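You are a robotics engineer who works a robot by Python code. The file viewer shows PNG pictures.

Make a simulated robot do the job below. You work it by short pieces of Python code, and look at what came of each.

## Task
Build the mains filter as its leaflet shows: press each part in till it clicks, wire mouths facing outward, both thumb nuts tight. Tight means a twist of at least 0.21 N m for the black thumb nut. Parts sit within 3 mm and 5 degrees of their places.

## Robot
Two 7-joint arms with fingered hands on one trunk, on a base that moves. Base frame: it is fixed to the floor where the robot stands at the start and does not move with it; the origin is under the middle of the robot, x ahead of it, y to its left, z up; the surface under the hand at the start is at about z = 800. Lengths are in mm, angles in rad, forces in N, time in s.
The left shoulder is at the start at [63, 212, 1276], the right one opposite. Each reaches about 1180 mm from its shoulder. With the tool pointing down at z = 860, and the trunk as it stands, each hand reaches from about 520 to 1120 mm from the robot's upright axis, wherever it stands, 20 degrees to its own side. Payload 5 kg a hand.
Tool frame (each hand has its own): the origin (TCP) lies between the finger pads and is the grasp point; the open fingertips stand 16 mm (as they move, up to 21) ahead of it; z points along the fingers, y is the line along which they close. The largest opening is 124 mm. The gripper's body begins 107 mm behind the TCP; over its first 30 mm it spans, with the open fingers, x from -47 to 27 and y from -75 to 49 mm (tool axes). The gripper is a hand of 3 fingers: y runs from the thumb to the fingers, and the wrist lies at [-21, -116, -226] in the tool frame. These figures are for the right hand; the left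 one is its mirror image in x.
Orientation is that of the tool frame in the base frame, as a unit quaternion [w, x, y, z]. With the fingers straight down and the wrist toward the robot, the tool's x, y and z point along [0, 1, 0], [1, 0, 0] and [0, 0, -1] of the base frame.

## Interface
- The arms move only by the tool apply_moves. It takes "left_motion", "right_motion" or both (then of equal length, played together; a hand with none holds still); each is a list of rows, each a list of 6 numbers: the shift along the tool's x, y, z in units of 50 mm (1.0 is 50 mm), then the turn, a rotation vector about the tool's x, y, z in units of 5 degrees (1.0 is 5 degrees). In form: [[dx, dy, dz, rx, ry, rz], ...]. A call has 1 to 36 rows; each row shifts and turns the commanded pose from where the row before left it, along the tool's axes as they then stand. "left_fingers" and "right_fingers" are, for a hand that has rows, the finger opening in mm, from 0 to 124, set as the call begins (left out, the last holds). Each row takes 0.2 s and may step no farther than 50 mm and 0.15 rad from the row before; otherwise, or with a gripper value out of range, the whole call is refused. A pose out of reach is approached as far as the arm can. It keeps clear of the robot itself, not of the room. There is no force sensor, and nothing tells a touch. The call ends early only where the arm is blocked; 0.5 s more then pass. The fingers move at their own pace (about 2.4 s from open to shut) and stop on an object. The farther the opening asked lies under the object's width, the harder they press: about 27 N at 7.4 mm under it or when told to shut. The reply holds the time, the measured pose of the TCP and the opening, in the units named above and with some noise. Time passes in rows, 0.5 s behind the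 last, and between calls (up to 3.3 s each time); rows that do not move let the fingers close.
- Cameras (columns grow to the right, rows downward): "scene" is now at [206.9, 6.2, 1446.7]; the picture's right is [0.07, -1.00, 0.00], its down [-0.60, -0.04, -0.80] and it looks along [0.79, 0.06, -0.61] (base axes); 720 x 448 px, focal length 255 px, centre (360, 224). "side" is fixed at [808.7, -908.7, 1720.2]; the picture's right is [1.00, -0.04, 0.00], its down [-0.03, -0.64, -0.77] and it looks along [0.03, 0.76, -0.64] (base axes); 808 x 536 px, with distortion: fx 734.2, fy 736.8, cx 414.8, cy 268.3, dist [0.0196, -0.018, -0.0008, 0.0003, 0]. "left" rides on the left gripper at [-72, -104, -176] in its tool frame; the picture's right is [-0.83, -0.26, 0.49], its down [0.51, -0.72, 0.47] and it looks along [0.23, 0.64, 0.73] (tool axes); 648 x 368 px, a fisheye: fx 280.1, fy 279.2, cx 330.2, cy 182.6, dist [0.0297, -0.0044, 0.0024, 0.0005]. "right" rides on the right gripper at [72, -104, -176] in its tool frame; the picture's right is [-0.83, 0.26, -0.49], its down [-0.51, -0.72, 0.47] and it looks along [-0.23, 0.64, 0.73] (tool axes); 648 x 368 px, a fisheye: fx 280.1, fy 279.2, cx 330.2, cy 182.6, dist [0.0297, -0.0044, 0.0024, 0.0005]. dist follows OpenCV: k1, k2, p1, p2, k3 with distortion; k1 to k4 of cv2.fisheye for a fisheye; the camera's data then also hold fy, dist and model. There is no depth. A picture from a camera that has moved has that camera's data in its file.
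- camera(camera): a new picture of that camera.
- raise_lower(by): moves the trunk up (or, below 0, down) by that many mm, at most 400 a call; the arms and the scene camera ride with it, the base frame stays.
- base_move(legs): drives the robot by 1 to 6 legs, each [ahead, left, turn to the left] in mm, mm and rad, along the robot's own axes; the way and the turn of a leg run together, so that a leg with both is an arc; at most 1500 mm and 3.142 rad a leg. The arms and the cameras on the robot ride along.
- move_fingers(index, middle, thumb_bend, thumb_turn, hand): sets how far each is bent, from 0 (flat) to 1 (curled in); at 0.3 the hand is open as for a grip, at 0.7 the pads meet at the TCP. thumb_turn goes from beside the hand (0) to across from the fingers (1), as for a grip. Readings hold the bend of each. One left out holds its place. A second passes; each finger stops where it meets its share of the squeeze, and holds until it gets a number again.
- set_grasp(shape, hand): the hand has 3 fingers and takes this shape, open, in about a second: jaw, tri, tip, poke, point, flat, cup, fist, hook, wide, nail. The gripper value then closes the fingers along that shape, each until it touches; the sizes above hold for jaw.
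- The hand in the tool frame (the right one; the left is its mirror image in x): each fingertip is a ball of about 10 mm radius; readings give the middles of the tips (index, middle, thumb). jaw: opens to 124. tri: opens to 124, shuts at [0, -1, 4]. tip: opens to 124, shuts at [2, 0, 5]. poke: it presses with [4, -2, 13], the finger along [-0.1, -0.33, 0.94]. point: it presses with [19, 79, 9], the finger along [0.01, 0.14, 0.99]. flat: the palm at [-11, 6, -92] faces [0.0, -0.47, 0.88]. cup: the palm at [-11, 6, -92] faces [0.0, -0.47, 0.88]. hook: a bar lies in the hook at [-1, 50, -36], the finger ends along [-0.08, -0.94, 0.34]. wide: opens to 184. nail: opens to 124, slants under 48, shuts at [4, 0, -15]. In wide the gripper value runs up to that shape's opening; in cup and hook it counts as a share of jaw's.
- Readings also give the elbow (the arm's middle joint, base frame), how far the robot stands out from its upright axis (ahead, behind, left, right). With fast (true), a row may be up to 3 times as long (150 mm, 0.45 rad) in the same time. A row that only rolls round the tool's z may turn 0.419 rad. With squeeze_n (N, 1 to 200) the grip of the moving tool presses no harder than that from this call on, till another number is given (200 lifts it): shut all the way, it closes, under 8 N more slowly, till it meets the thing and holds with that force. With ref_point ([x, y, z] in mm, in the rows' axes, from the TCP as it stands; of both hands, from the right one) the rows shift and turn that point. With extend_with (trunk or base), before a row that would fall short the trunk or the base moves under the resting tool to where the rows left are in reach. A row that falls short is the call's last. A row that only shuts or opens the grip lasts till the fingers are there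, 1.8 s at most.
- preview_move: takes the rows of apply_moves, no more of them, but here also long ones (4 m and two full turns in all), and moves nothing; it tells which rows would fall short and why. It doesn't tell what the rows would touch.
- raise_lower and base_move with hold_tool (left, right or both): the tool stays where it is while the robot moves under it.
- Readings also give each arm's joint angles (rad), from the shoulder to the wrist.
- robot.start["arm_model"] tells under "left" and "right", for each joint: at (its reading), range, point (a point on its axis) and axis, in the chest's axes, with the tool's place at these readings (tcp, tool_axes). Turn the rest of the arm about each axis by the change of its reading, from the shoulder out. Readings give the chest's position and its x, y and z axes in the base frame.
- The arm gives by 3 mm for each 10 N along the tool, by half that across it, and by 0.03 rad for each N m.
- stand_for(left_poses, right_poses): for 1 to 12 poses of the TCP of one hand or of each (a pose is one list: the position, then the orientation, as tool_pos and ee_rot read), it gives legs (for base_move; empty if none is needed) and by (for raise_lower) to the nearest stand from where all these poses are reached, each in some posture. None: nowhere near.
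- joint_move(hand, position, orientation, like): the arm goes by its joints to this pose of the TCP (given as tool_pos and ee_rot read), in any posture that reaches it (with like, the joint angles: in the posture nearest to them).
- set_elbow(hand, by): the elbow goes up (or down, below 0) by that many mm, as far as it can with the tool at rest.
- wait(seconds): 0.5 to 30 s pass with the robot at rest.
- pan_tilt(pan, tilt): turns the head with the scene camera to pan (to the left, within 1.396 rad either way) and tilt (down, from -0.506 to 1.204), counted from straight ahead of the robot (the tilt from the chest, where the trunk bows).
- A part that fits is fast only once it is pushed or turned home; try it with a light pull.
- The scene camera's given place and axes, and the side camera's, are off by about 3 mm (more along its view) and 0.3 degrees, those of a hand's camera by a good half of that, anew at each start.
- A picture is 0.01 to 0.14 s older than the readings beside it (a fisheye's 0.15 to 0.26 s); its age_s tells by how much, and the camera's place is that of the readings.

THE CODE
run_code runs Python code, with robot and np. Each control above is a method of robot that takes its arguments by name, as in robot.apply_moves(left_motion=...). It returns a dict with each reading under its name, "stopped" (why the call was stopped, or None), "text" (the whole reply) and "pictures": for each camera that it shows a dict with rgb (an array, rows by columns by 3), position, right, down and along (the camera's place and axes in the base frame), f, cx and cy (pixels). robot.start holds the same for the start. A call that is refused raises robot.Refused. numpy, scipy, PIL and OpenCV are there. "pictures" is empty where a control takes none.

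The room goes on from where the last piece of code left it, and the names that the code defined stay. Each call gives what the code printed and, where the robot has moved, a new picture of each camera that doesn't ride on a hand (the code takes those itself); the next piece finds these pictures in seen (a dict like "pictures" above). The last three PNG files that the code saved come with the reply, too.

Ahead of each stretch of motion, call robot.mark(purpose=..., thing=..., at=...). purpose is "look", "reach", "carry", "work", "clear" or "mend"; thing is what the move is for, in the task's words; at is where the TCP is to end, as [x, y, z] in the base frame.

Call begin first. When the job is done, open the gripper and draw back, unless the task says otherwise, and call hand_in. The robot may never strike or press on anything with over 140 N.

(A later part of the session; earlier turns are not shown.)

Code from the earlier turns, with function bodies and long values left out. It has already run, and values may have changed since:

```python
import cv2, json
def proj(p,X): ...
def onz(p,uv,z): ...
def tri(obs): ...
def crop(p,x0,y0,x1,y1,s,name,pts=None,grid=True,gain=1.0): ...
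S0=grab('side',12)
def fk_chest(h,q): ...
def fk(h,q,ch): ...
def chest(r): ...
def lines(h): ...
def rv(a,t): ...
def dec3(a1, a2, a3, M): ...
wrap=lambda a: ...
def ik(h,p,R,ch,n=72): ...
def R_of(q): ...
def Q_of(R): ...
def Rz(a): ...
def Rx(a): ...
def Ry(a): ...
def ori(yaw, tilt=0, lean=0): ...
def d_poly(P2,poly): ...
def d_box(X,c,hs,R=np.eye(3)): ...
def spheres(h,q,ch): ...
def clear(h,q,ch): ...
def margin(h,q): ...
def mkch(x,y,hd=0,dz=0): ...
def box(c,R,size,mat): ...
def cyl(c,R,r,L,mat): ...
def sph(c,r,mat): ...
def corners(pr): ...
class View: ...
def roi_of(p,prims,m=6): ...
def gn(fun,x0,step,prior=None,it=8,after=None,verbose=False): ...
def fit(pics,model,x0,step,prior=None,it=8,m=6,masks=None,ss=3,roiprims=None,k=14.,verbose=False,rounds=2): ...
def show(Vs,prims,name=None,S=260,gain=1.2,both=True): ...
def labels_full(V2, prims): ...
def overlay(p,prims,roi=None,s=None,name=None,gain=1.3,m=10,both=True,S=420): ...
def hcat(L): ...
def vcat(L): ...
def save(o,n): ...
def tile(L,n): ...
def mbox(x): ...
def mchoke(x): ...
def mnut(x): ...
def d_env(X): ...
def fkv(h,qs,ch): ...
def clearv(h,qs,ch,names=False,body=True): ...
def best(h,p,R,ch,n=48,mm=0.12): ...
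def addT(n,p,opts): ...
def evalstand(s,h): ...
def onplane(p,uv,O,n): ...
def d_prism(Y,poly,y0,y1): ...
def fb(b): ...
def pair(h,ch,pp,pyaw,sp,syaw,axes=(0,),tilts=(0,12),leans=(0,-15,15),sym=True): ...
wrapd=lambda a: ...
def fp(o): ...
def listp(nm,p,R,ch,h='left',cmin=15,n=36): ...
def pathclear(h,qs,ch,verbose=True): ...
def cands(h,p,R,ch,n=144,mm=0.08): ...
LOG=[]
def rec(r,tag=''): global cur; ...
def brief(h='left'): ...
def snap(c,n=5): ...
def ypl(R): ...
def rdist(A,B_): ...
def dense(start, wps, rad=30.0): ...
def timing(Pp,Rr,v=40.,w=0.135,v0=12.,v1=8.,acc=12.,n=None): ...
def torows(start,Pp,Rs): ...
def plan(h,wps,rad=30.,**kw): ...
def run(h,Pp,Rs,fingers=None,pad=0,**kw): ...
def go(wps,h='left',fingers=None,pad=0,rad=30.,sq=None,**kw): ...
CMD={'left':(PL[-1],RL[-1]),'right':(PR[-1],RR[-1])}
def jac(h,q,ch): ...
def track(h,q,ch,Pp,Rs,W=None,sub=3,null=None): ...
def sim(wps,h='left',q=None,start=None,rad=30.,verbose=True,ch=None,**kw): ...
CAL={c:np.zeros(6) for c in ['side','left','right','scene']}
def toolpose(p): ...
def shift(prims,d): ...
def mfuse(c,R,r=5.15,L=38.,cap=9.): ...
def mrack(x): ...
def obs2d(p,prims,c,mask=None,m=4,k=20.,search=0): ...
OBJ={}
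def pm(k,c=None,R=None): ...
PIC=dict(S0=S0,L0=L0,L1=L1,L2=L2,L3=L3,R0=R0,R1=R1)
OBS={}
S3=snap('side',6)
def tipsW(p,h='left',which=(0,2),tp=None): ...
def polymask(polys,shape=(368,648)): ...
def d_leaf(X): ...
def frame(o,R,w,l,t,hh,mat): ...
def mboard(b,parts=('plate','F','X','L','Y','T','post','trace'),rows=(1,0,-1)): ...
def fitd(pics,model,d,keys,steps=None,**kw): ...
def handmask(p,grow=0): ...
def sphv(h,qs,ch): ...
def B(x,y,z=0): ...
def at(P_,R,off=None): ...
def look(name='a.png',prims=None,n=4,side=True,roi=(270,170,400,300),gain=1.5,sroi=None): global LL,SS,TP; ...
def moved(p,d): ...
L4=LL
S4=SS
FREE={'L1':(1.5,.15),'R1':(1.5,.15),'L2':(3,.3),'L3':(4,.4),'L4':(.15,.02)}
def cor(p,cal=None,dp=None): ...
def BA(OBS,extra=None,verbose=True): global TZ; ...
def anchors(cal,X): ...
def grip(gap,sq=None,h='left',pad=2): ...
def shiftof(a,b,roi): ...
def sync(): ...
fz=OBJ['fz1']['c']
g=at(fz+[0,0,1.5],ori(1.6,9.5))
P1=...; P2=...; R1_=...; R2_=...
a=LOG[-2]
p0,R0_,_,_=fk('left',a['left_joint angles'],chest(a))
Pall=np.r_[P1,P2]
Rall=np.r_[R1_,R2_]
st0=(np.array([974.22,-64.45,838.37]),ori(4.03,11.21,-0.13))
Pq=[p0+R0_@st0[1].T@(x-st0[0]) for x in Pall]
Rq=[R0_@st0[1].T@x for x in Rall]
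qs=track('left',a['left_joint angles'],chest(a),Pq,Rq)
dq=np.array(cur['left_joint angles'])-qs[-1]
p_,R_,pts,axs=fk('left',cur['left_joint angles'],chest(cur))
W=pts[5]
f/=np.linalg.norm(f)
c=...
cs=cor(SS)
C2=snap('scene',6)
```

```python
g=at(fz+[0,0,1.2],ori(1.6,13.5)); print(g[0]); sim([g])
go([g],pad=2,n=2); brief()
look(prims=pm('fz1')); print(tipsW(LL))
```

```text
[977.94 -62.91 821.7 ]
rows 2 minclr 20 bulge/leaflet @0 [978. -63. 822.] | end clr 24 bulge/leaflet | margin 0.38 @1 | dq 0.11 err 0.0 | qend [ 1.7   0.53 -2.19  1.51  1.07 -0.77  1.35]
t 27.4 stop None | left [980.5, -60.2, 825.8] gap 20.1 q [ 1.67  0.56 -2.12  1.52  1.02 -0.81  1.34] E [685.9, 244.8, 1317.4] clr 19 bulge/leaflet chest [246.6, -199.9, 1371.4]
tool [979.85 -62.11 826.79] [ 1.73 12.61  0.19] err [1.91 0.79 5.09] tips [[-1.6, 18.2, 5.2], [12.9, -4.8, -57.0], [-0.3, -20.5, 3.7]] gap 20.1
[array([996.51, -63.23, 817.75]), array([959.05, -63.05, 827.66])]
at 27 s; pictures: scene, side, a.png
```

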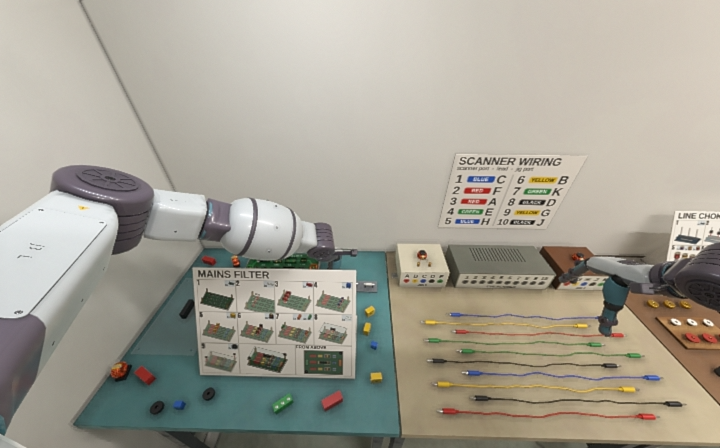

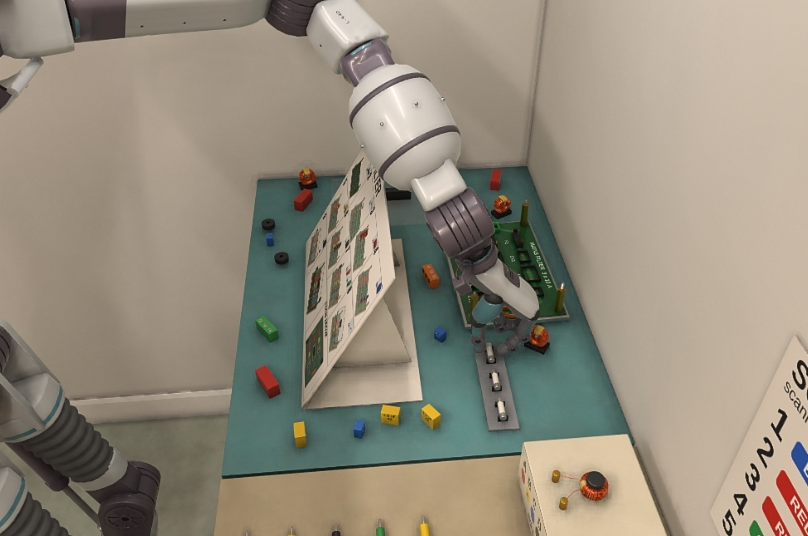

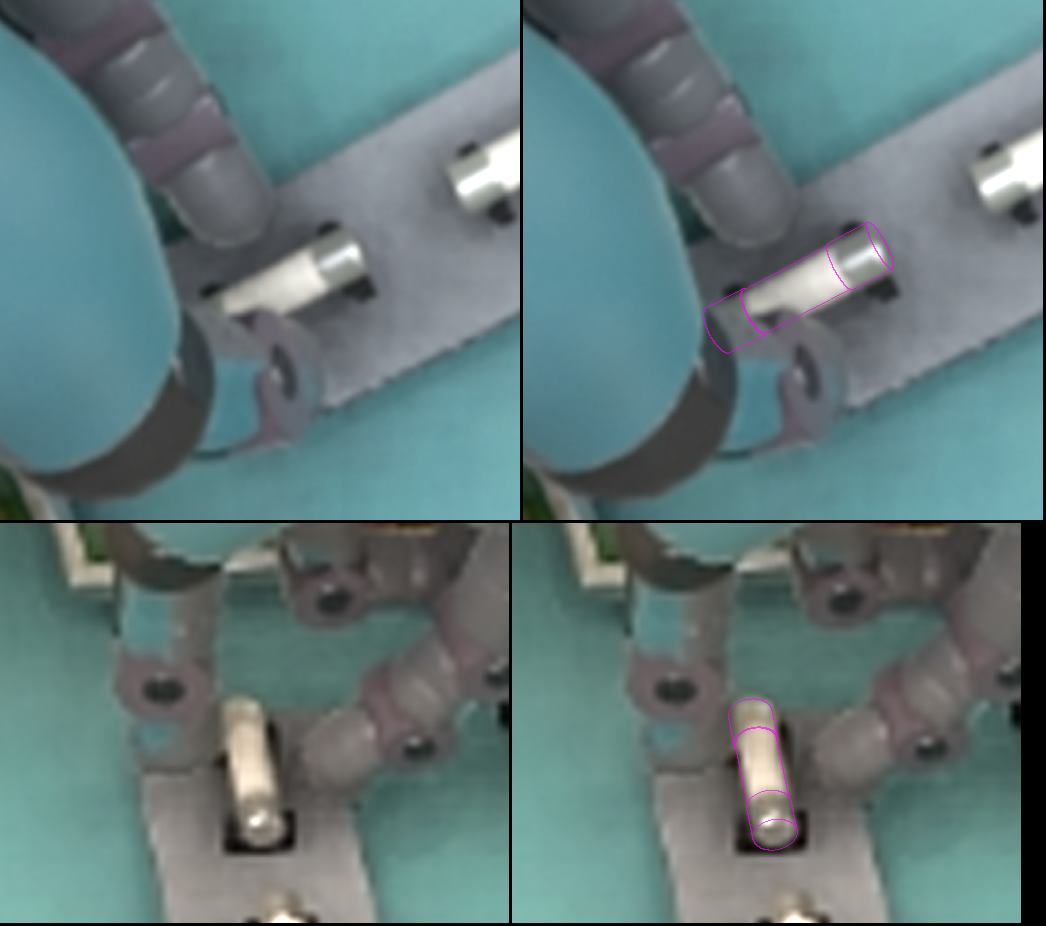

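```python
def turn(p0,p1,a0,a1,n=6):
    return [(np.array(p0)+(np.array(p1)-p0)*t,ori(*(np.array(a0)+(np.array(a1,float)-a0)*t))) for t in np.linspace(0,1,n+1)[1:]]
c0=chest(cur); q=np.array(cur['left_joint angles'])
for dx,dy in [(50,0),(70,0),(70,-30)]:
    ch2=(c0[0]+[dx,dy,0],c0[1]); print(dx,dy)
    a,_,_=sim([(CMD['left'][0]+[0,0,70],ori(1.6,10))]); s0=(CMD['left'][0]+[dx,dy,70],ori(1.6,10))
    w=turn(s0[0],fz+[0,0,70],(1.6,10,0),(-178.4,0,0))+[at(fz+[0,0,3],ori(-178.4,0))]
    b,c,mg=sim(w,q=a[-1],start=s0,ch=ch2)
    if dx==70 and dy==0: print(b[::3])
    w2=[(fz+[0,0,90],ori(-178.4,0)),(B(-52,80,90),ori(-175,3)),at(B(-52,80,16),ori(-175,2))]
    d,c,mg=sim(w2,q=b[-1],start=w[-1],ch=ch2)
    for k in ('fz2','fz3'): sim([at(OBJ[k]['c']+[0,0,3],ori(-178.4,0))],q=b[-1],start=w[-1],ch=ch2)
```

```text
50 0
rows 4 minclr 28 bulge/leaflet @0 [978. -63. 837.] | end clr 43 wrist/leaflet | margin 0.44 @0 | dq 0.04 err 0.0 | qend [ 1.76  0.61 -2.11  1.64  1.01 -0.87  1.37]
rows 27 minclr 14 wrist/Bwall @22 [982. -64. 885.] | end clr 16 wrist/Bwall | margin 0.35 @6 | dq 0.29 err 0.0 | qend [ 1.49  0.32 -1.89  0.96  2.   -1.63 -2.53]
rows 13 minclr 16 wrist/Bwall @0 [979. -65. 840.] | end clr 26 wrist/Bwall | margin 0.18 @12 | dq 0.07 err 0.0 | qend [ 1.52  0.69 -1.93  0.98  1.93 -1.64 -2.82]
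rows 4 minclr 16 wrist/Bwall @0 [980. -79. 823.] | end clr 17 wrist/Bwall | margin 0.38 @3 | dq 0.03 err 0.0 | qend [ 1.48  0.23 -1.88  0.91  2.01 -1.63 -2.49]
rows 5 minclr 16 wrist/Bwall @0 [980. -83. 823.] | end clr 18 wrist/Bwall | margin 0.37 @4 | dq 0.06 err 0.0 | qend [ 1.47  0.12 -1.87  0.82  2.02 -1.64 -2.47]
70 0
rows 4 minclr 28 bulge/leaflet @0 [978. -63. 837.] | end clr 43 wrist/leaflet | margin 0.44 @0 | dq 0.04 err 0.0 | qend [ 1.76  0.61 -2.11  1.64  1.01 -0.87  1.37]
rows 27 minclr 12 wrist/Bwall @22 [983. -64. 885.] | end clr 15 wrist/Bwall | margin 0.34 @6 | dq 0.29 err 0.0 | qend [ 1.5   0.36 -1.9   1.06  2.   -1.6  -2.48]
[[ 1.76  0.62 -2.12  1.64  1.01 -0.84  1.31]
 [ 1.79  0.65 -2.16  1.64  1.11 -0.64  0.92]
 [ 1.82  0.65 -2.22  1.6   1.48 -0.46  0.24]
 [ 1.71  0.69 -2.06  1.53  1.89 -0.57 -0.56]
 [ 1.61  0.68 -1.9   1.44  2.07 -0.81 -1.11]
 [ 1.57  0.63 -1.83  1.33  2.15 -1.07 -1.52]
 [ 1.56  0.55 -1.82  1.24  2.16 -1.31 -1.86]
 [ 1.56  0.48 -1.84  1.18  2.11 -1.51 -2.16]
 [ 1.55  0.4  -1.89  1.13  2.02 -1.62 -2.44]]
rows 13 minclr 15 wrist/Bwall @0 [979. -65. 840.] | end clr 25 wrist/Bwall | margin 0.22 @12 | dq 0.06 err 0.0 | qend [ 1.54  0.74 -1.95  1.08  1.92 -1.62 -2.78]
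rows 4 minclr 15 wrist/Bwall @0 [980. -79. 823.] | end clr 16 wrist/Bwall | margin 0.41 @3 | dq 0.03 err 0.0 | qend [ 1.49  0.27 -1.89  1.01  2.01 -1.6  -2.44]
rows 5 minclr 15 wrist/Bwall @0 [980. -83. 823.] | end clr 17 wrist/Bwall | margin 0.40 @4 | dq 0.06 err 0.0 | qend [ 1.48  0.17 -1.88  0.93  2.03 -1.61 -2.41]
70 -30
rows 4 minclr 28 bulge/leaflet @0 [978. -63. 837.] | end clr 43 wrist/leaflet | margin 0.44 @0 | dq 0.04 err 0.0 | qend [ 1.76  0.61 -2.11  1.64  1.01 -0.87  1.37]
rows 27 minclr 13 wrist/Bwall @22 [983. -66. 885.] | end clr 15 wrist/Bwall | margin 0.34 @6 | dq 0.29 err 0.0 | qend [ 1.51  0.41 -1.91  1.08  1.99 -1.6  -2.51]
rows 13 minclr 15 wrist/Bwall @0 [979. -65. 840.] | end clr 26 wrist/Bwall | margin 0.17 @12 | dq 0.07 err 0.0 | qend [ 1.53  0.75 -1.95  1.04  1.92 -1.63 -2.83]
rows 4 minclr 16 wrist/Bwall @0 [980. -79. 823.] | end clr 16 wrist/Bwall | margin 0.41 @0 | dq 0.03 err 0.0 | qend [ 1.5   0.32 -1.9   1.03  2.01 -1.6  -2.46]
rows 5 minclr 16 wrist/Bwall @0 [980. -83. 823.] | end clr 17 wrist/Bwall | margin 0.40 @4 | dq 0.06 err 0.0 | qend [ 1.49  0.22 -1.88  0.97  2.02 -1.6  -2.42]
at 27 s; pictures: none, as the robot has not moved
```

```python
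g=at(fz+[0,0,4.3],ori(-178.4,1.5))
robot.mark(purpose='mend',thing='fuse',at=g[0].round(1).tolist())
go([(CMD['left'][0]+[-15,0,72],ori(1.6,10))],fingers=24); brief()
r=rec(robot.base_move(legs=[[60,0,0]])); brief(); print(cur['robot x, y, heading'])
rec(robot.wait(seconds=0.5)) if False else None
LL=snap('left',1); TP=toolpose(LL); print(TP[0],ypl(TP[1])); sync()
CMD['right']=(np.array(cur['right_tool_pos']),R_of(cur['right_ee_rot']))
a0=ypl(TP[1]); w=turn(TP[0],g[0]+[0,0,62],a0,(-178.4,2.5,0))+[(g[0]+[0,0,22],g[1])]
qs,c,mg=sim(w)
if c.min()>14 and mg.min()>0.15:
    go(w,pad=2); brief(); look(prims=pm('fz1'))
```

```text
t 28.8 stop None | left [962.7, -62.2, 892.4] gap 23.0 q [ 1.75  0.64 -2.1   1.69  0.96 -0.89  1.41] E [669.9, 274.8, 1355.0] clr 31 wrist/leaflet chest [247.5, -198.7, 1371.7]
t 30.4 stop None | left [1023.9, -59.7, 893.9] gap 23.2 q [ 1.75  0.64 -2.1   1.69  0.96 -0.89  1.4 ] E [726.5, 276.0, 1355.5] clr 79 wrist/leaflet chest [307.5, -199.8, 1372.3]
[311.5, -199.0, 0.003]
[1024.46  -59.58  893.9 ] [1.73 9.75 0.08]
rows 26 minclr 21 wrist/Bwall @25 [980. -66. 847.] | end clr 21 wrist/Bwall | margin 0.34 @6 | dq 0.29 err 0.0 | qend [ 1.54  0.38 -1.91  1.09  2.01 -1.59 -2.47]
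t 36.2 stop None | left [979.1, -64.6, 844.7] gap 23.2 q [ 1.51  0.38 -1.87  1.09  1.97 -1.61 -2.46] E [769.6, 160.0, 1255.9] clr 22 wrist/Bwall chest [306.6, -199.0, 1373.4]
tool [978.84 -64.52 846.1 ] [-178.3     1.51   -0.13] err [-0.76  1.14 -0.53] tips [[-1.8, 22.3, 6.7], [12.9, -4.8, -57.0], [0.4, -23.5, 4.1]] gap 23.2
at 36 s; pictures: scene, side, a.png
```

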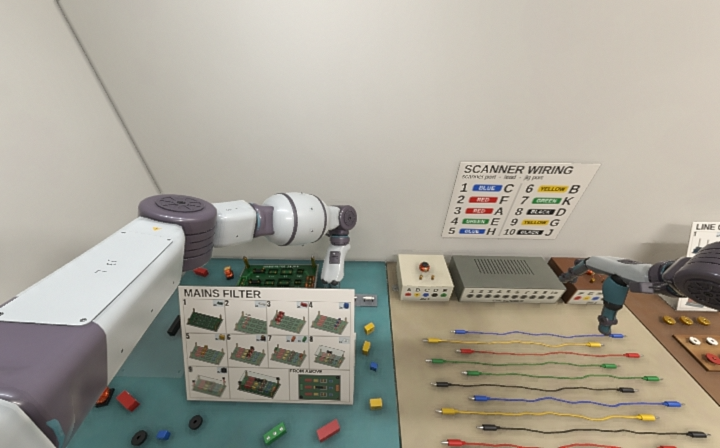

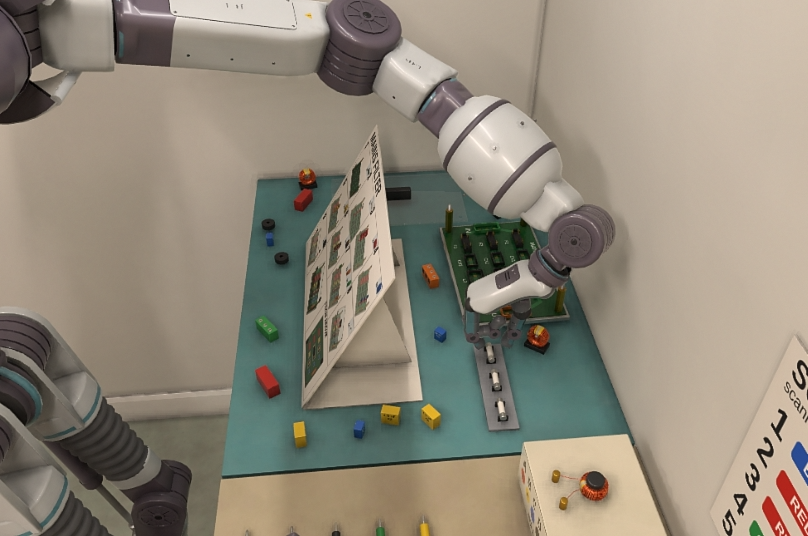

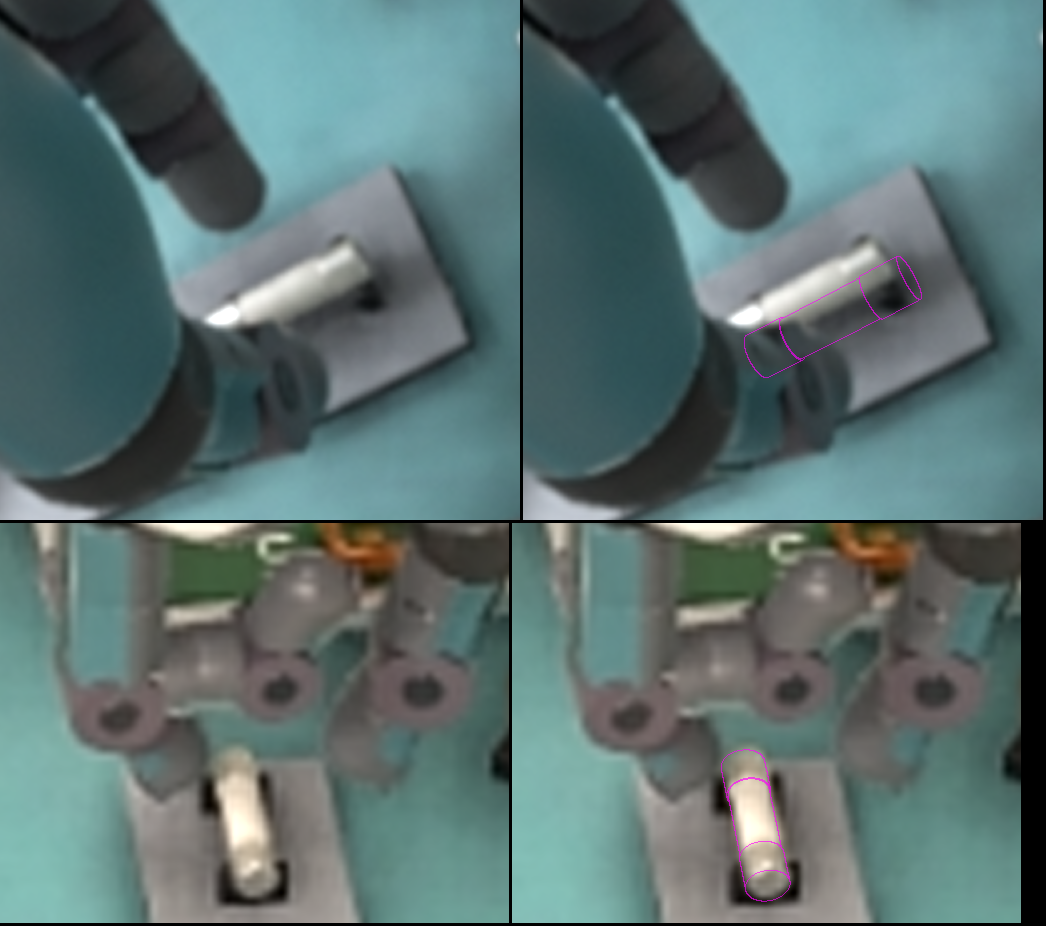

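```python
L5=LL; S6=SS; tp5=TP; PIC['L5']=L5; FREE['L5']=(.15,.02)
crop(L5,0,0,648,368,2.2,'a.png',gain=1.3,pts=proj(cor(L5),np.array([o['c'] for o in OBJ.values()])))
cs=cor(S6); crop(cs,455,305,530,365,16,'b.png',gain=1.6,pts=proj(cs,tipsW(L5)));
```

```text
at 36 s; pictures: a.png, b.png
```

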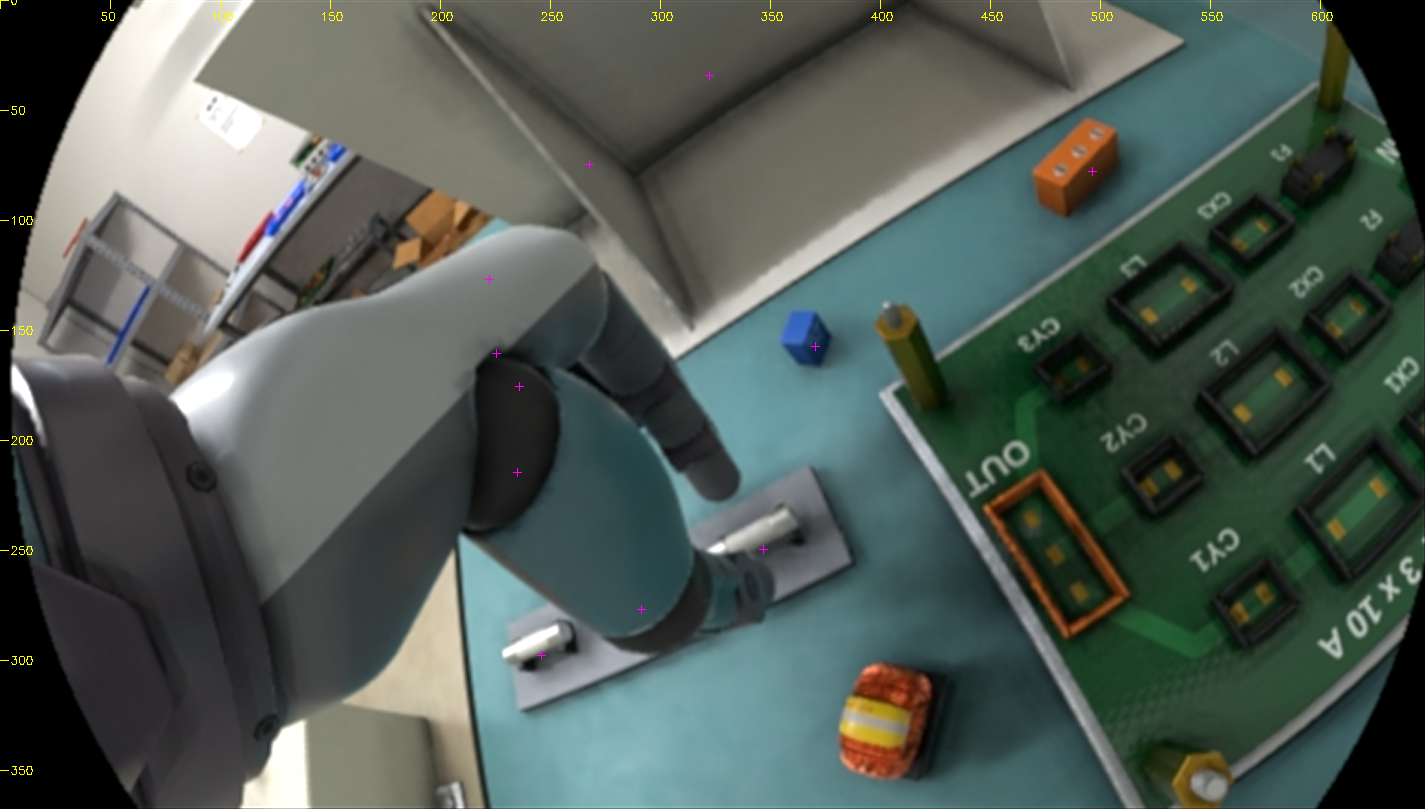

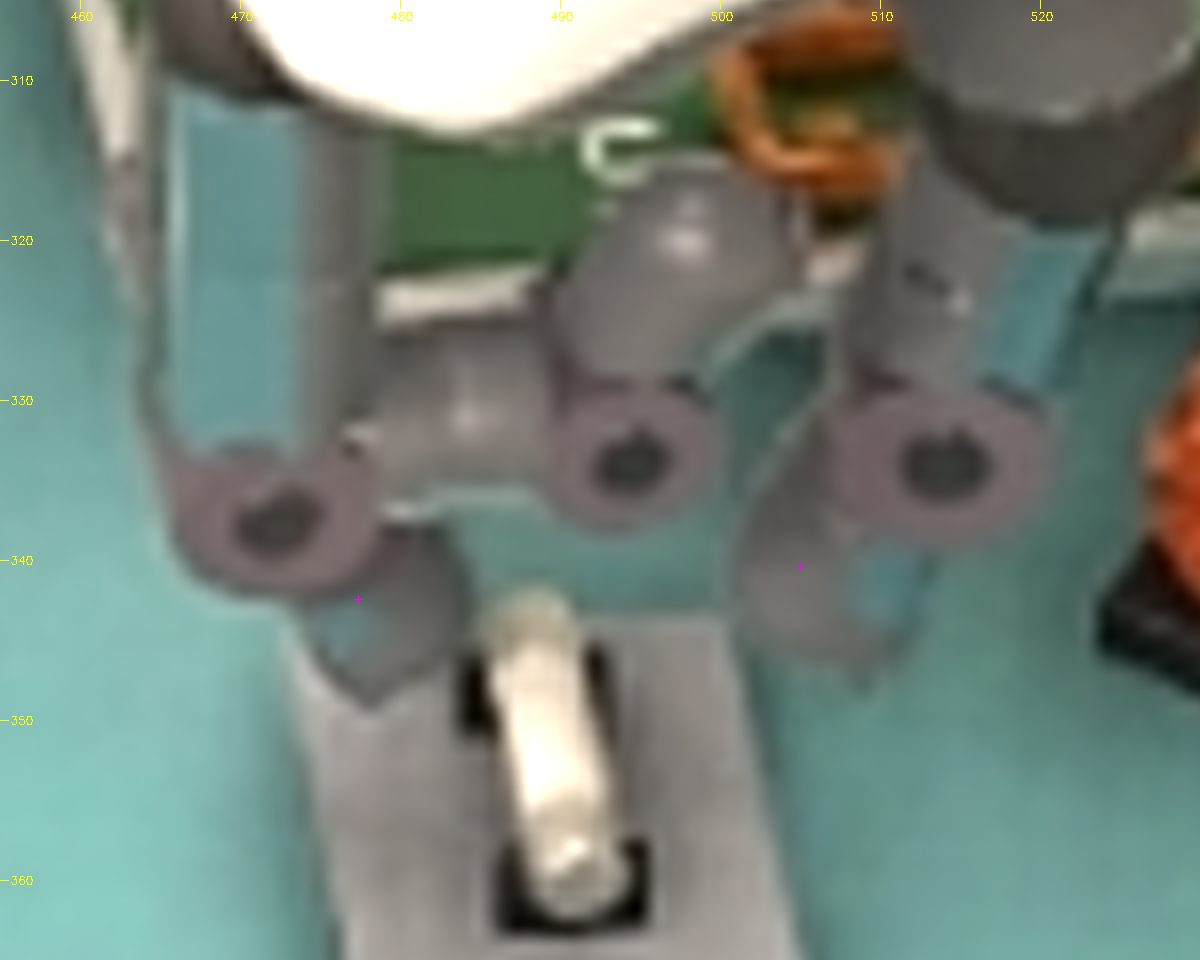

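```python
# the rack has moved: keep old fuse points under other names
for i in (1,2,3):
    k='fz%d'%i; ko='fz%do'%i
    OBJ[ko]=dict(c=np.array([[971.66,-64.28,815.6],[975.95,-124.3,815.2],[979.87,-183.8,815.4]][i-1]),yaw=4)
    for pn,kk in list(OBS):
        if kk==k: OBS[pn,ko]=OBS.pop((pn,kk))
PIC['S6']=S6; c5=cor(L5); m5=handmask(L5)
for k in ['blue1','orange','fz1','fz3']: OBS['L5',k]=obs2d(c5,pm(k),OBJ[k]['c'],mask=m5,search=9)[0]; print(k,OBS['L5',k]-proj(c5,OBJ[k]['c'])[0])
for k in ['fz1','fz2','fz3']: OBS['S6',k]=obs2d(cor(S6),pm(k),OBJ[k]['c'],m=2)[0]
def anchors(cal,X):
    r=[]
    c=tipsW(L4)[0]; r.append((proj(cor(L4,cal,np.zeros(6)),c)[0]-proj(L4,c)[0]-[-0.9,-0.8])/2.)
    r.append((proj(cor(S4,cal),tipsW(L4))-[[498.7,351.6],[473.3,348.5]]).ravel()/1.5)
    r.append((proj(cor(S6,cal),tipsW(L5))-[[478.7,343],[506.7,341]]).ravel()/1.5)
    r.append([(X['fz%d'%i][2]-X['fz%do'%i][2])/0.2 for i in (1,2,3)])
    return np.concatenate(r)
sd=BA(OBS,anchors); print(anchors(CAL,{k:o['c'] for k,o in OBJ.items()}))
for k in ['fz1','fz2','fz3','blue1']: print(k,OBJ[k]['c'],sd[k])
crop(L5,400,30,648,300,5.5,'a.png',gain=2.0);
```

```text
blue1 [-3.8  -3.19]
orange [-6.79 -2.23]
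fz1 [-6.29 -4.71]
fz3 [-2.38 -5.84]
side [ 1.93 -2.08 -4.39  0.25 -0.2  -0.05] [2.21 1.85 2.05 0.08 0.1  0.08]
left [ 0.45  3.39 -1.92 -0.21 -0.2   0.21] [0.57 0.7  1.09 0.13 0.09 0.08]
right [ 1.27 -0.22 -0.4   0.12 -0.24 -0.14] [1.25 1.18 1.22 0.12 0.14 0.12]
TZ 802.50 +- 1.10 cost 28.7
L0 nut1(-0.0,-0.0) blue3(-0.1,-0.1) green(-0.0,-0.1) red1(0.2,-0.1) yel1(0.1,0.1)
L1 blue1(0.0,-0.1) yel3(0.1,0.3) red3(0.1,0.1) fz1o(-0.2,-0.1) fz2o(0.0,-0.2) fz3o(-0.0,0.0) dp [ 0.1   0.29  0.58 -0.03 -0.04 -0.01]
L2 blue1(-0.1,-0.0) yel3(0.3,0.1) yel2(-0.3,0.1) red3(0.0,0.1) fz1o(0.2,-0.0) fz2o(-0.1,-0.0) fz3o(-0.1,-0.2) dp [-0.79  1.39  2.53 -0.   -0.03  0.16]
L3 blue1(-0.2,0.0) yel3(-0.1,-0.1) yel2(-0.0,0.0) fz2o(-0.0,0.1) fz3o(0.0,0.0) dp [ 1.34  0.92  1.86  0.08  0.12 -0.05]
L4 blue1(-0.2,0.1) yel3(-0.4,-0.1) yel2(0.1,-0.1) fz2o(0.1,0.1) fz3o(-0.0,0.2) dp [-0.03  0.03 -0.11  0.    0.    0.  ]
L5 blue1(-0.2,-0.3) orange(0.1,0.3) fz1(0.0,-0.1) fz3(-0.1,0.2) dp [ 0.03 -0.    0.06 -0.    0.    0.  ]
R0 green(-0.1,-0.0) red1(-0.0,-0.1) yel1(-0.0,0.0) yel2(-0.1,0.1) yel3(-0.0,0.3) blue2(0.2,-0.2)
R1 blue1(-0.2,0.1) yel3(-0.1,0.2) yel2(0.1,0.1) blue2(-0.1,0.0) yel1(0.1,-0.2) fz1o(0.1,-0.0) fz2o(0.0,-0.2) fz3o(0.3,-0.0) dp [-0.82 -0.65  0.42 -0.04 -0.    0.02]
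S0 red1(0.0,-0.1) red2(0.0,-0.0) red3(0.1,0.0) blue1(0.2,-0.2) blue2(-0.1,-0.1) blue3(-0.1,0.0) yel1(-0.0,0.1) yel2(0.2,-0.0) yel3(0.1,0.0) green(-0.1,-0.1) orange(-0.1,0.3) nut2(0.0,-0.0) fz1o(-0.2,-0.1) fz2o(0.1,0.1) fz3o(-0.0,0.1)
S6 fz1(0.1,0.2) fz2(-0.0,0.0) fz3(-0.3,-0.2)
[-0.37 -1.26  0.96  0.24  0.96  0.09  0.21 -0.12 -0.06 -0.18  0.27  0.   -0.55]
fz1 [975.53 -67.01 818.27] [0.28 0.26 1.14]
fz2 [ 976.99 -125.39  817.45] [0.43 0.65 1.23]
fz3 [ 978.27 -184.84  817.33] [0.35 0.43 1.14]
blue1 [895.61 -14.52 812.  ] [0.23 0.23 1.13]
at 36 s; pictures: a.png
```

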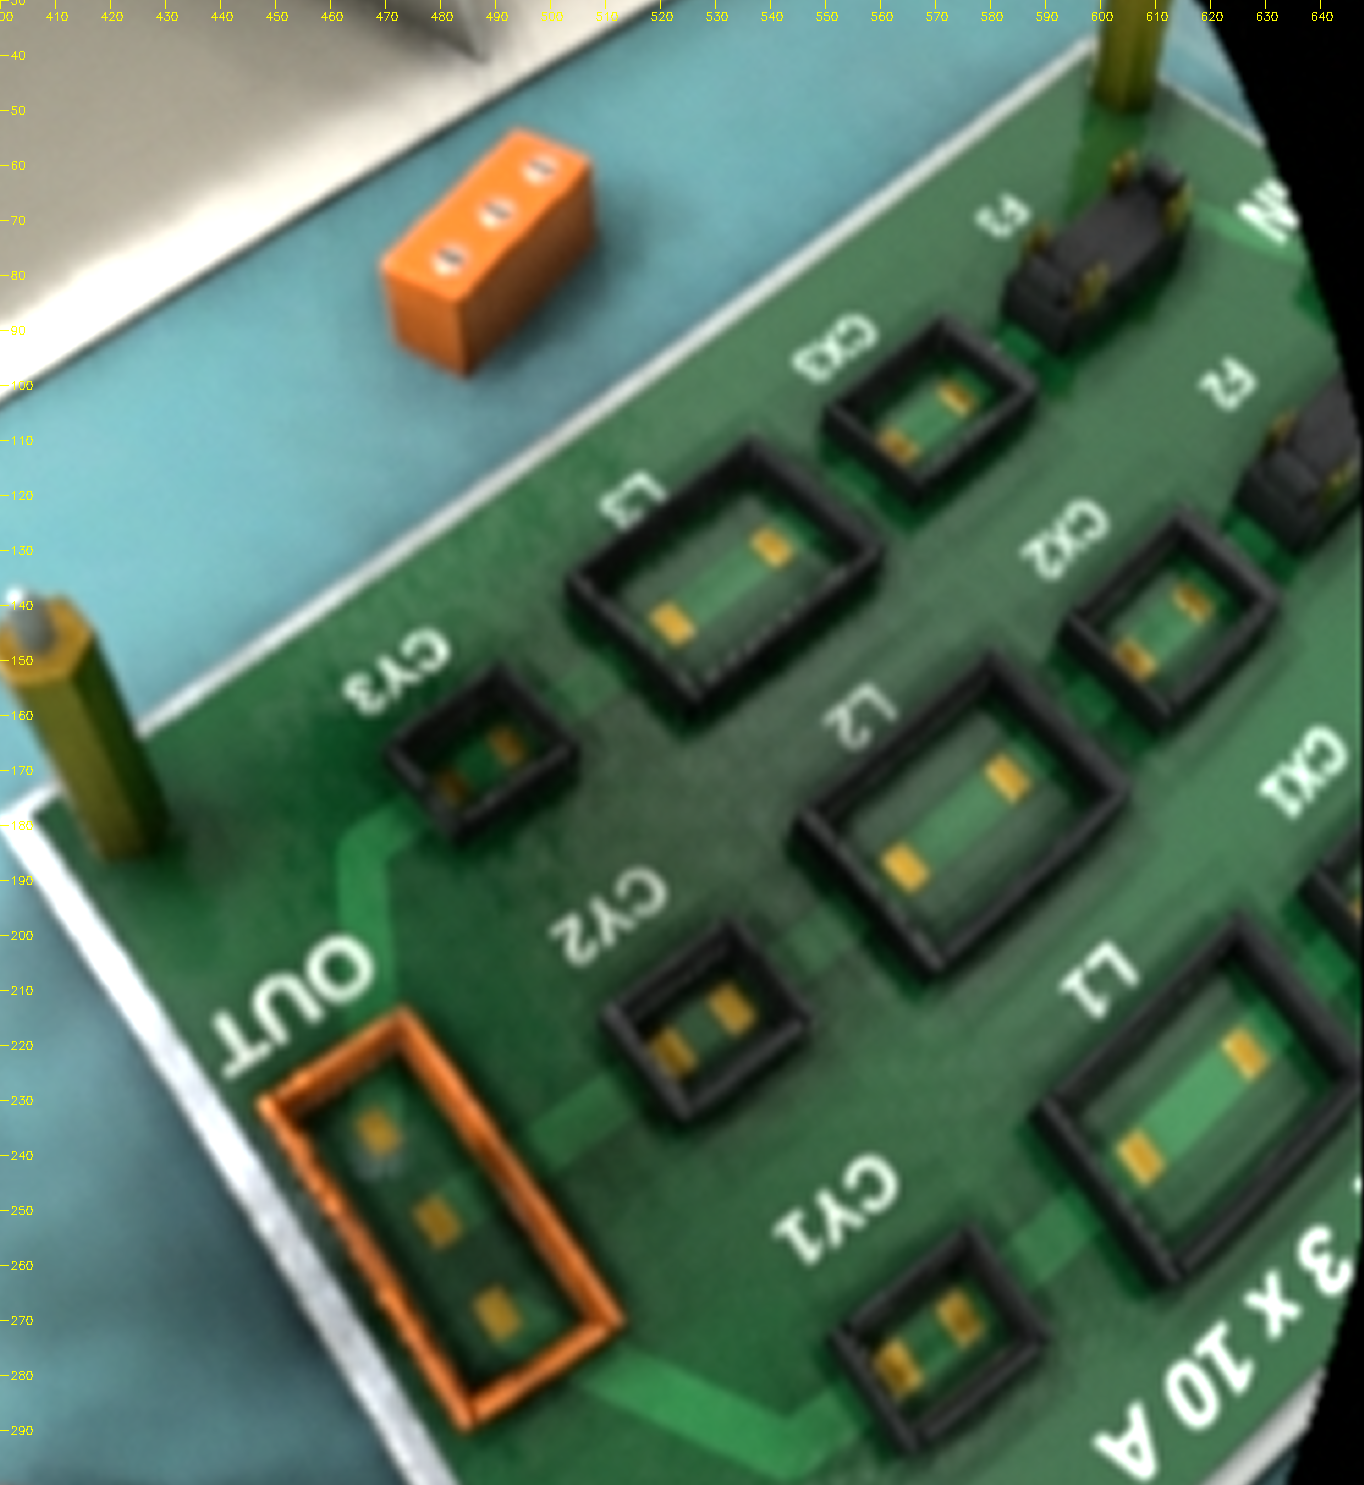

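```python
PIN=np.array([-1.4,0.2,5.8]); sync()
for k in ('fz1','fz2','fz3'): OBJ[k]['c'][2]=817.6; OBJ[k]['yaw']=1.4
OBJ['fz1']['c'][1]=-66.5
g=at(OBJ['fz1']['c']+[0,0,1.6],ori(-178.6,1.0)); print(g[0],CMD['left'][0]); sim([g])
robot.mark(purpose='reach',thing='fuse',at=g[0].round(1).tolist())
go([g],v=8,v0=6,v1=3,pad=2); brief(); look(prims=pm('fz1'),n=2); print(tipsW(LL))
```

```text
[975.67 -67.9  825.  ] [978.84 -64.52 846.1 ]
rows 2 minclr 22 wrist/Bwall @0 [977. -66. 834.] | end clr 23 wrist/Bwall | margin 0.40 @0 | dq 0.02 err 0.0 | qend [ 1.49  0.36 -1.88  1.05  1.97 -1.6  -2.48]
t 37.3 stop None | left [976.4, -68.6, 825.4] gap 23.2 q [ 1.48  0.36 -1.86  1.05  1.96 -1.61 -2.48] E [768.7, 153.6, 1244.0] clr 23 wrist/Bwall chest [306.9, -199.0, 1373.4]
tool [977.43 -67.45 824.49] [-178.79    1.     -0.15] err [ 1.77  0.45 -0.51] tips [[-1.8, 22.3, 6.7], [12.9, -4.8, -57.0], [0.4, -23.5, 4.1]] gap 23.2
[array([955.22, -66.13, 817.4 ]), array([1001.01,  -67.36,  820.81])]
at 37 s; pictures: scene, side, a.png
```

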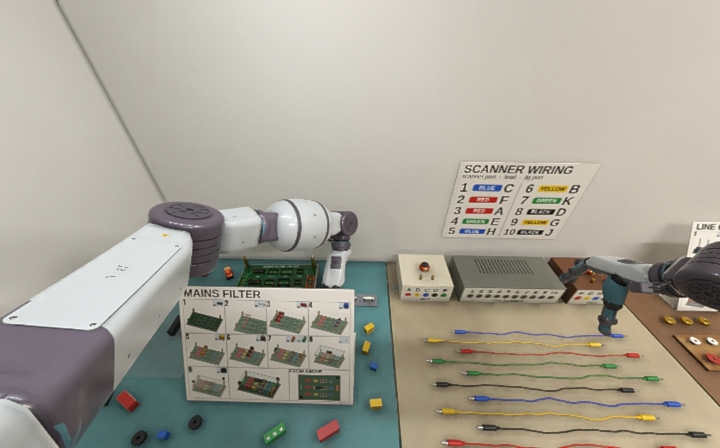

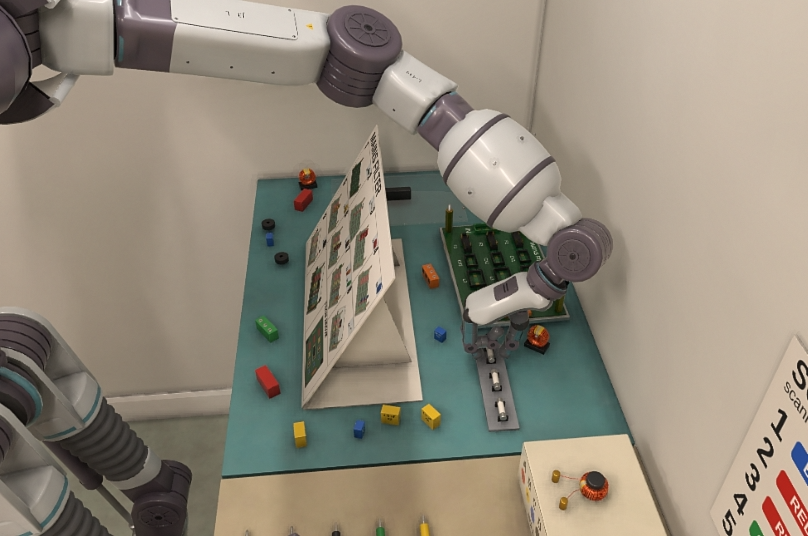

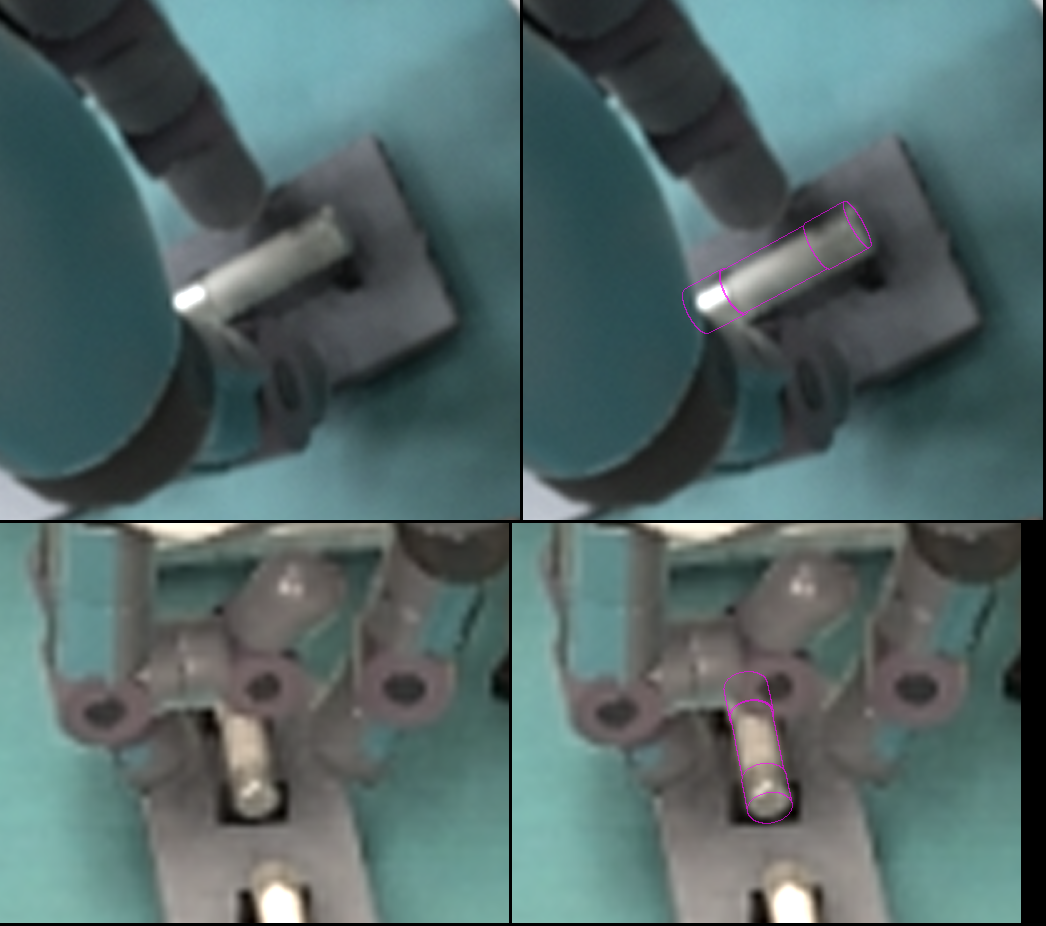

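```python
p,R=CMD['left']
go([(p+[-1.2,0,-0.5],R)],fingers=0,sq=12,pad=4); brief(); print(cur['left_fingertips'])
look(prims=pm('fz1'),n=2)
```

```text
t 38.8 stop None | left [976.4, -68.0, 823.8] gap 2.5 q [ 1.48  0.36 -1.86  1.06  1.96 -1.6  -2.48] E [767.2, 153.0, 1245.5] clr 24 wrist/Bwall chest [306.8, -199.0, 1373.3]
[[-3.9, 8.4, 6.0], [13.0, -4.7, -63.8], [0.4, -15.0, 2.8]]
tool [976.45 -68.48 824.24] [-178.74    0.99   -0.15] err [ 1.99 -0.58 -0.26] tips [[-3.9, 8.4, 6.0], [13.0, -4.7, -63.8], [0.4, -15.0, 2.8]] gap 2.5
at 39 s; pictures: scene, side, a.png
```

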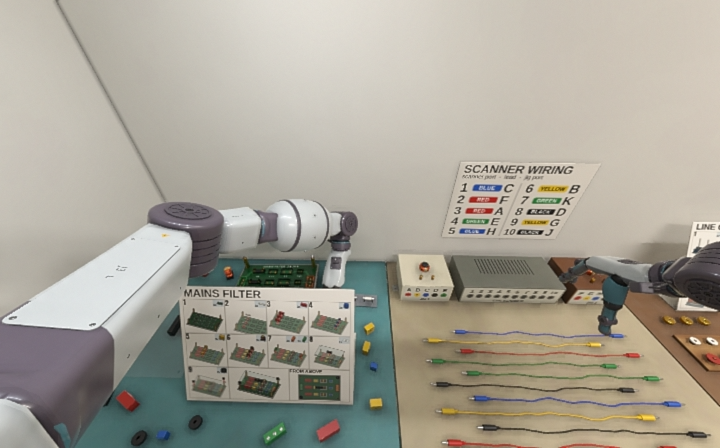

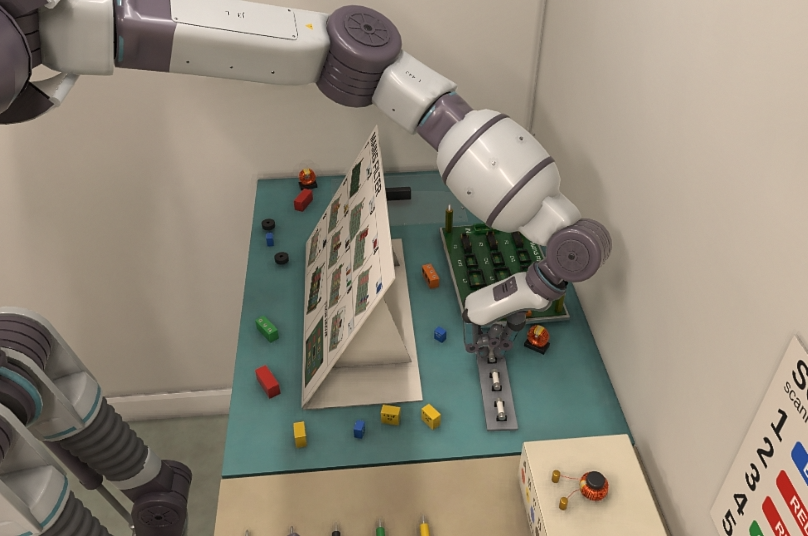

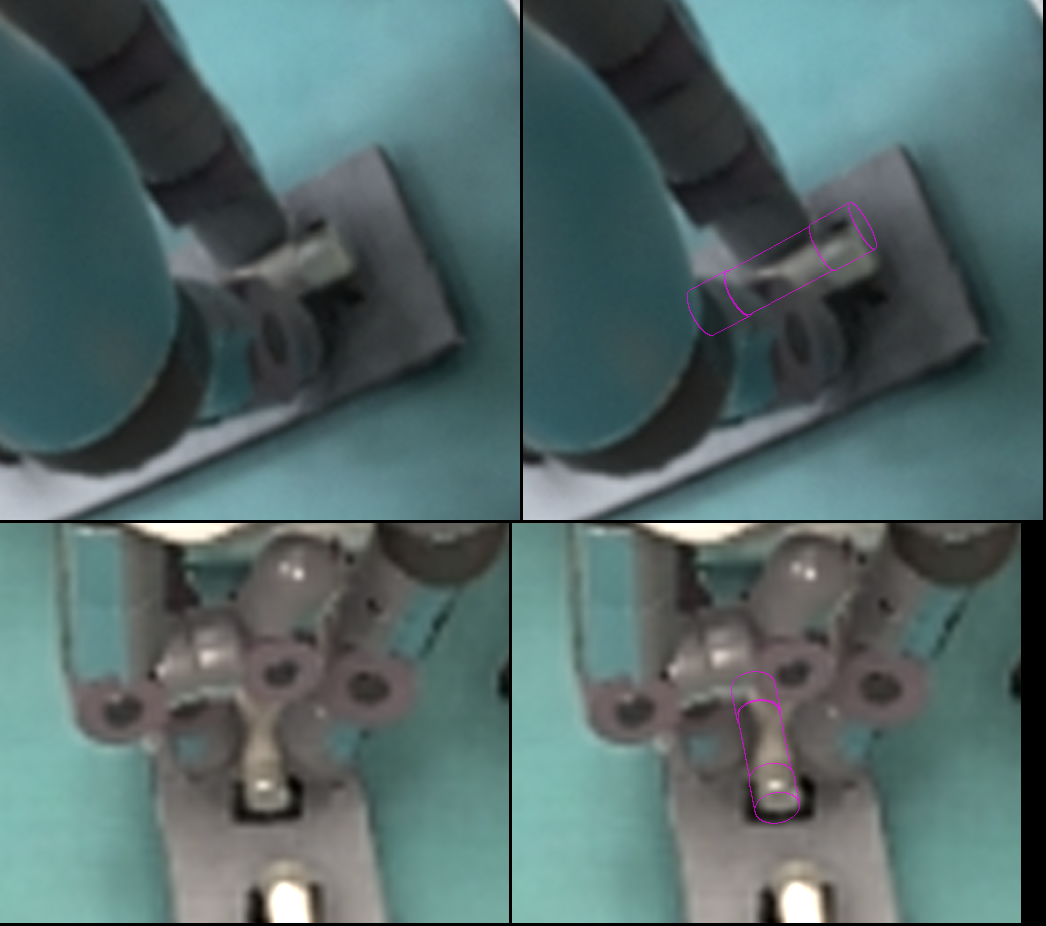

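```python
robot.mark(purpose='carry',thing='fuse',at=B(-52,80,30).round(1).tolist())
p,R=CMD['left']
go([(p+[0,0,28],R)],pad=2,v=12,v0=3,v1=6,acc=4); brief()
look(n=3)
```

```text
t 40.2 stop None | left [976.1, -68.7, 849.9] gap 2.0 q [ 1.52  0.38 -1.87  1.11  1.98 -1.62 -2.45] E [768.5, 161.8, 1261.8] clr 22 wrist/Bwall chest [308.5, -199.0, 1371.9]
tool [975.85 -67.06 851.85] [-178.78    1.01   -0.11] err [ 1.38  0.84 -0.65] tips [[-3.9, 8.4, 6.0], [13.3, -2.5, -71.1], [0.4, -15.0, 2.8]] gap 2.0
at 40 s; pictures: scene, side, a.png
```

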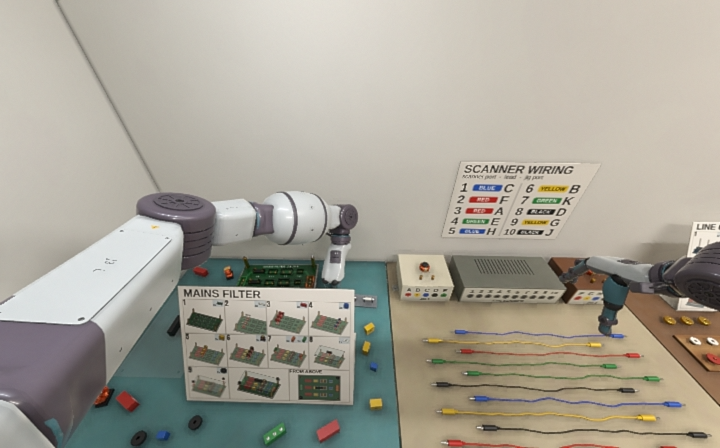

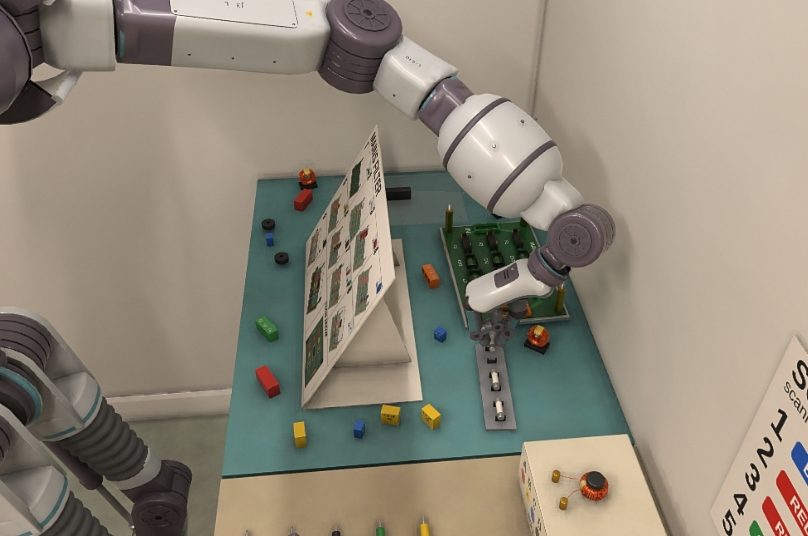

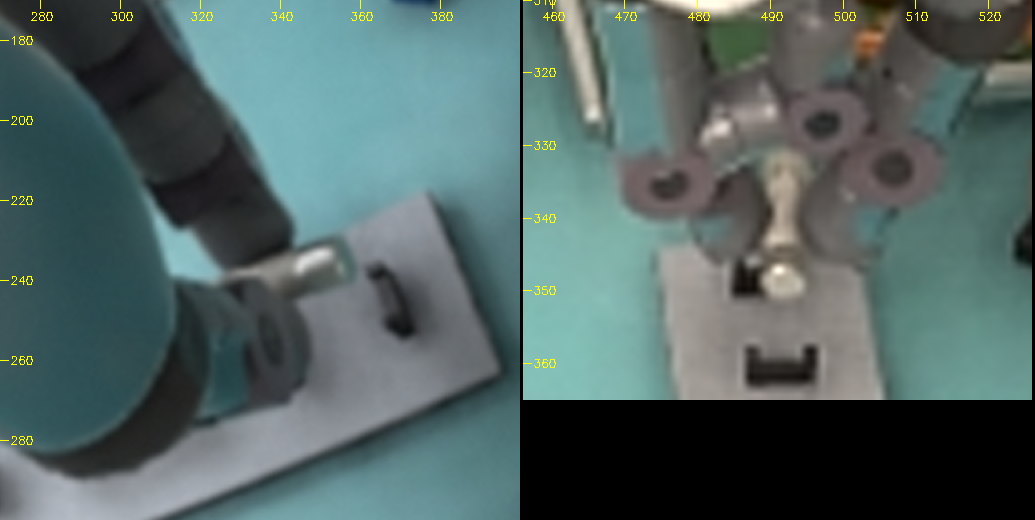

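```python
cl,cs=cor(LL),cor(SS)
def RP(yaw,pitch=0,roll=0): return Rz(yaw)@Rx(pitch)@Ry(roll)   # pitch about the short axis (x), roll about the long axis
def ell(shape,cs_):
    m=np.zeros(shape,np.uint8)
    for q in cs_: cv2.fillPoly(m,[np.array(q,np.int32)],1)
    return m
x0=np.r_[TP[0]+TP[1]@[-1.5,-4,5.5],-8,0]
mh=handmask(LL); mh[228:,362:]=0
ms=ell((536,808),[[(488,329),(497,329),(496,335),(494,338),(494,343),(497,347),(497,353),(489,353),(488,346),(490,342),(490,336)]])
x,s_,Vs=fit([cl,cs],lambda x:mfuse(x[:3],RP(x[3],x[4])),x0,[.3,.3,.3,1,1],masks=[mh,ms],m=4,k=25); print(x,s_,TP[1].T@(x[:3]-TP[0]))
pr=mfuse(x[:3],RP(x[3],x[4]))
save(vcat([overlay(cl,pr,S=450,gain=1.6,m=8),overlay(cs,pr,S=450,gain=1.5,m=8)]),'a.png')
```

```text
[979.43 -64.91 846.47 -11.7    6.35] [0.18 0.22 0.27 0.58 0.86] [-2.09 -3.53  5.43]
at 40 s; pictures: a.png
```

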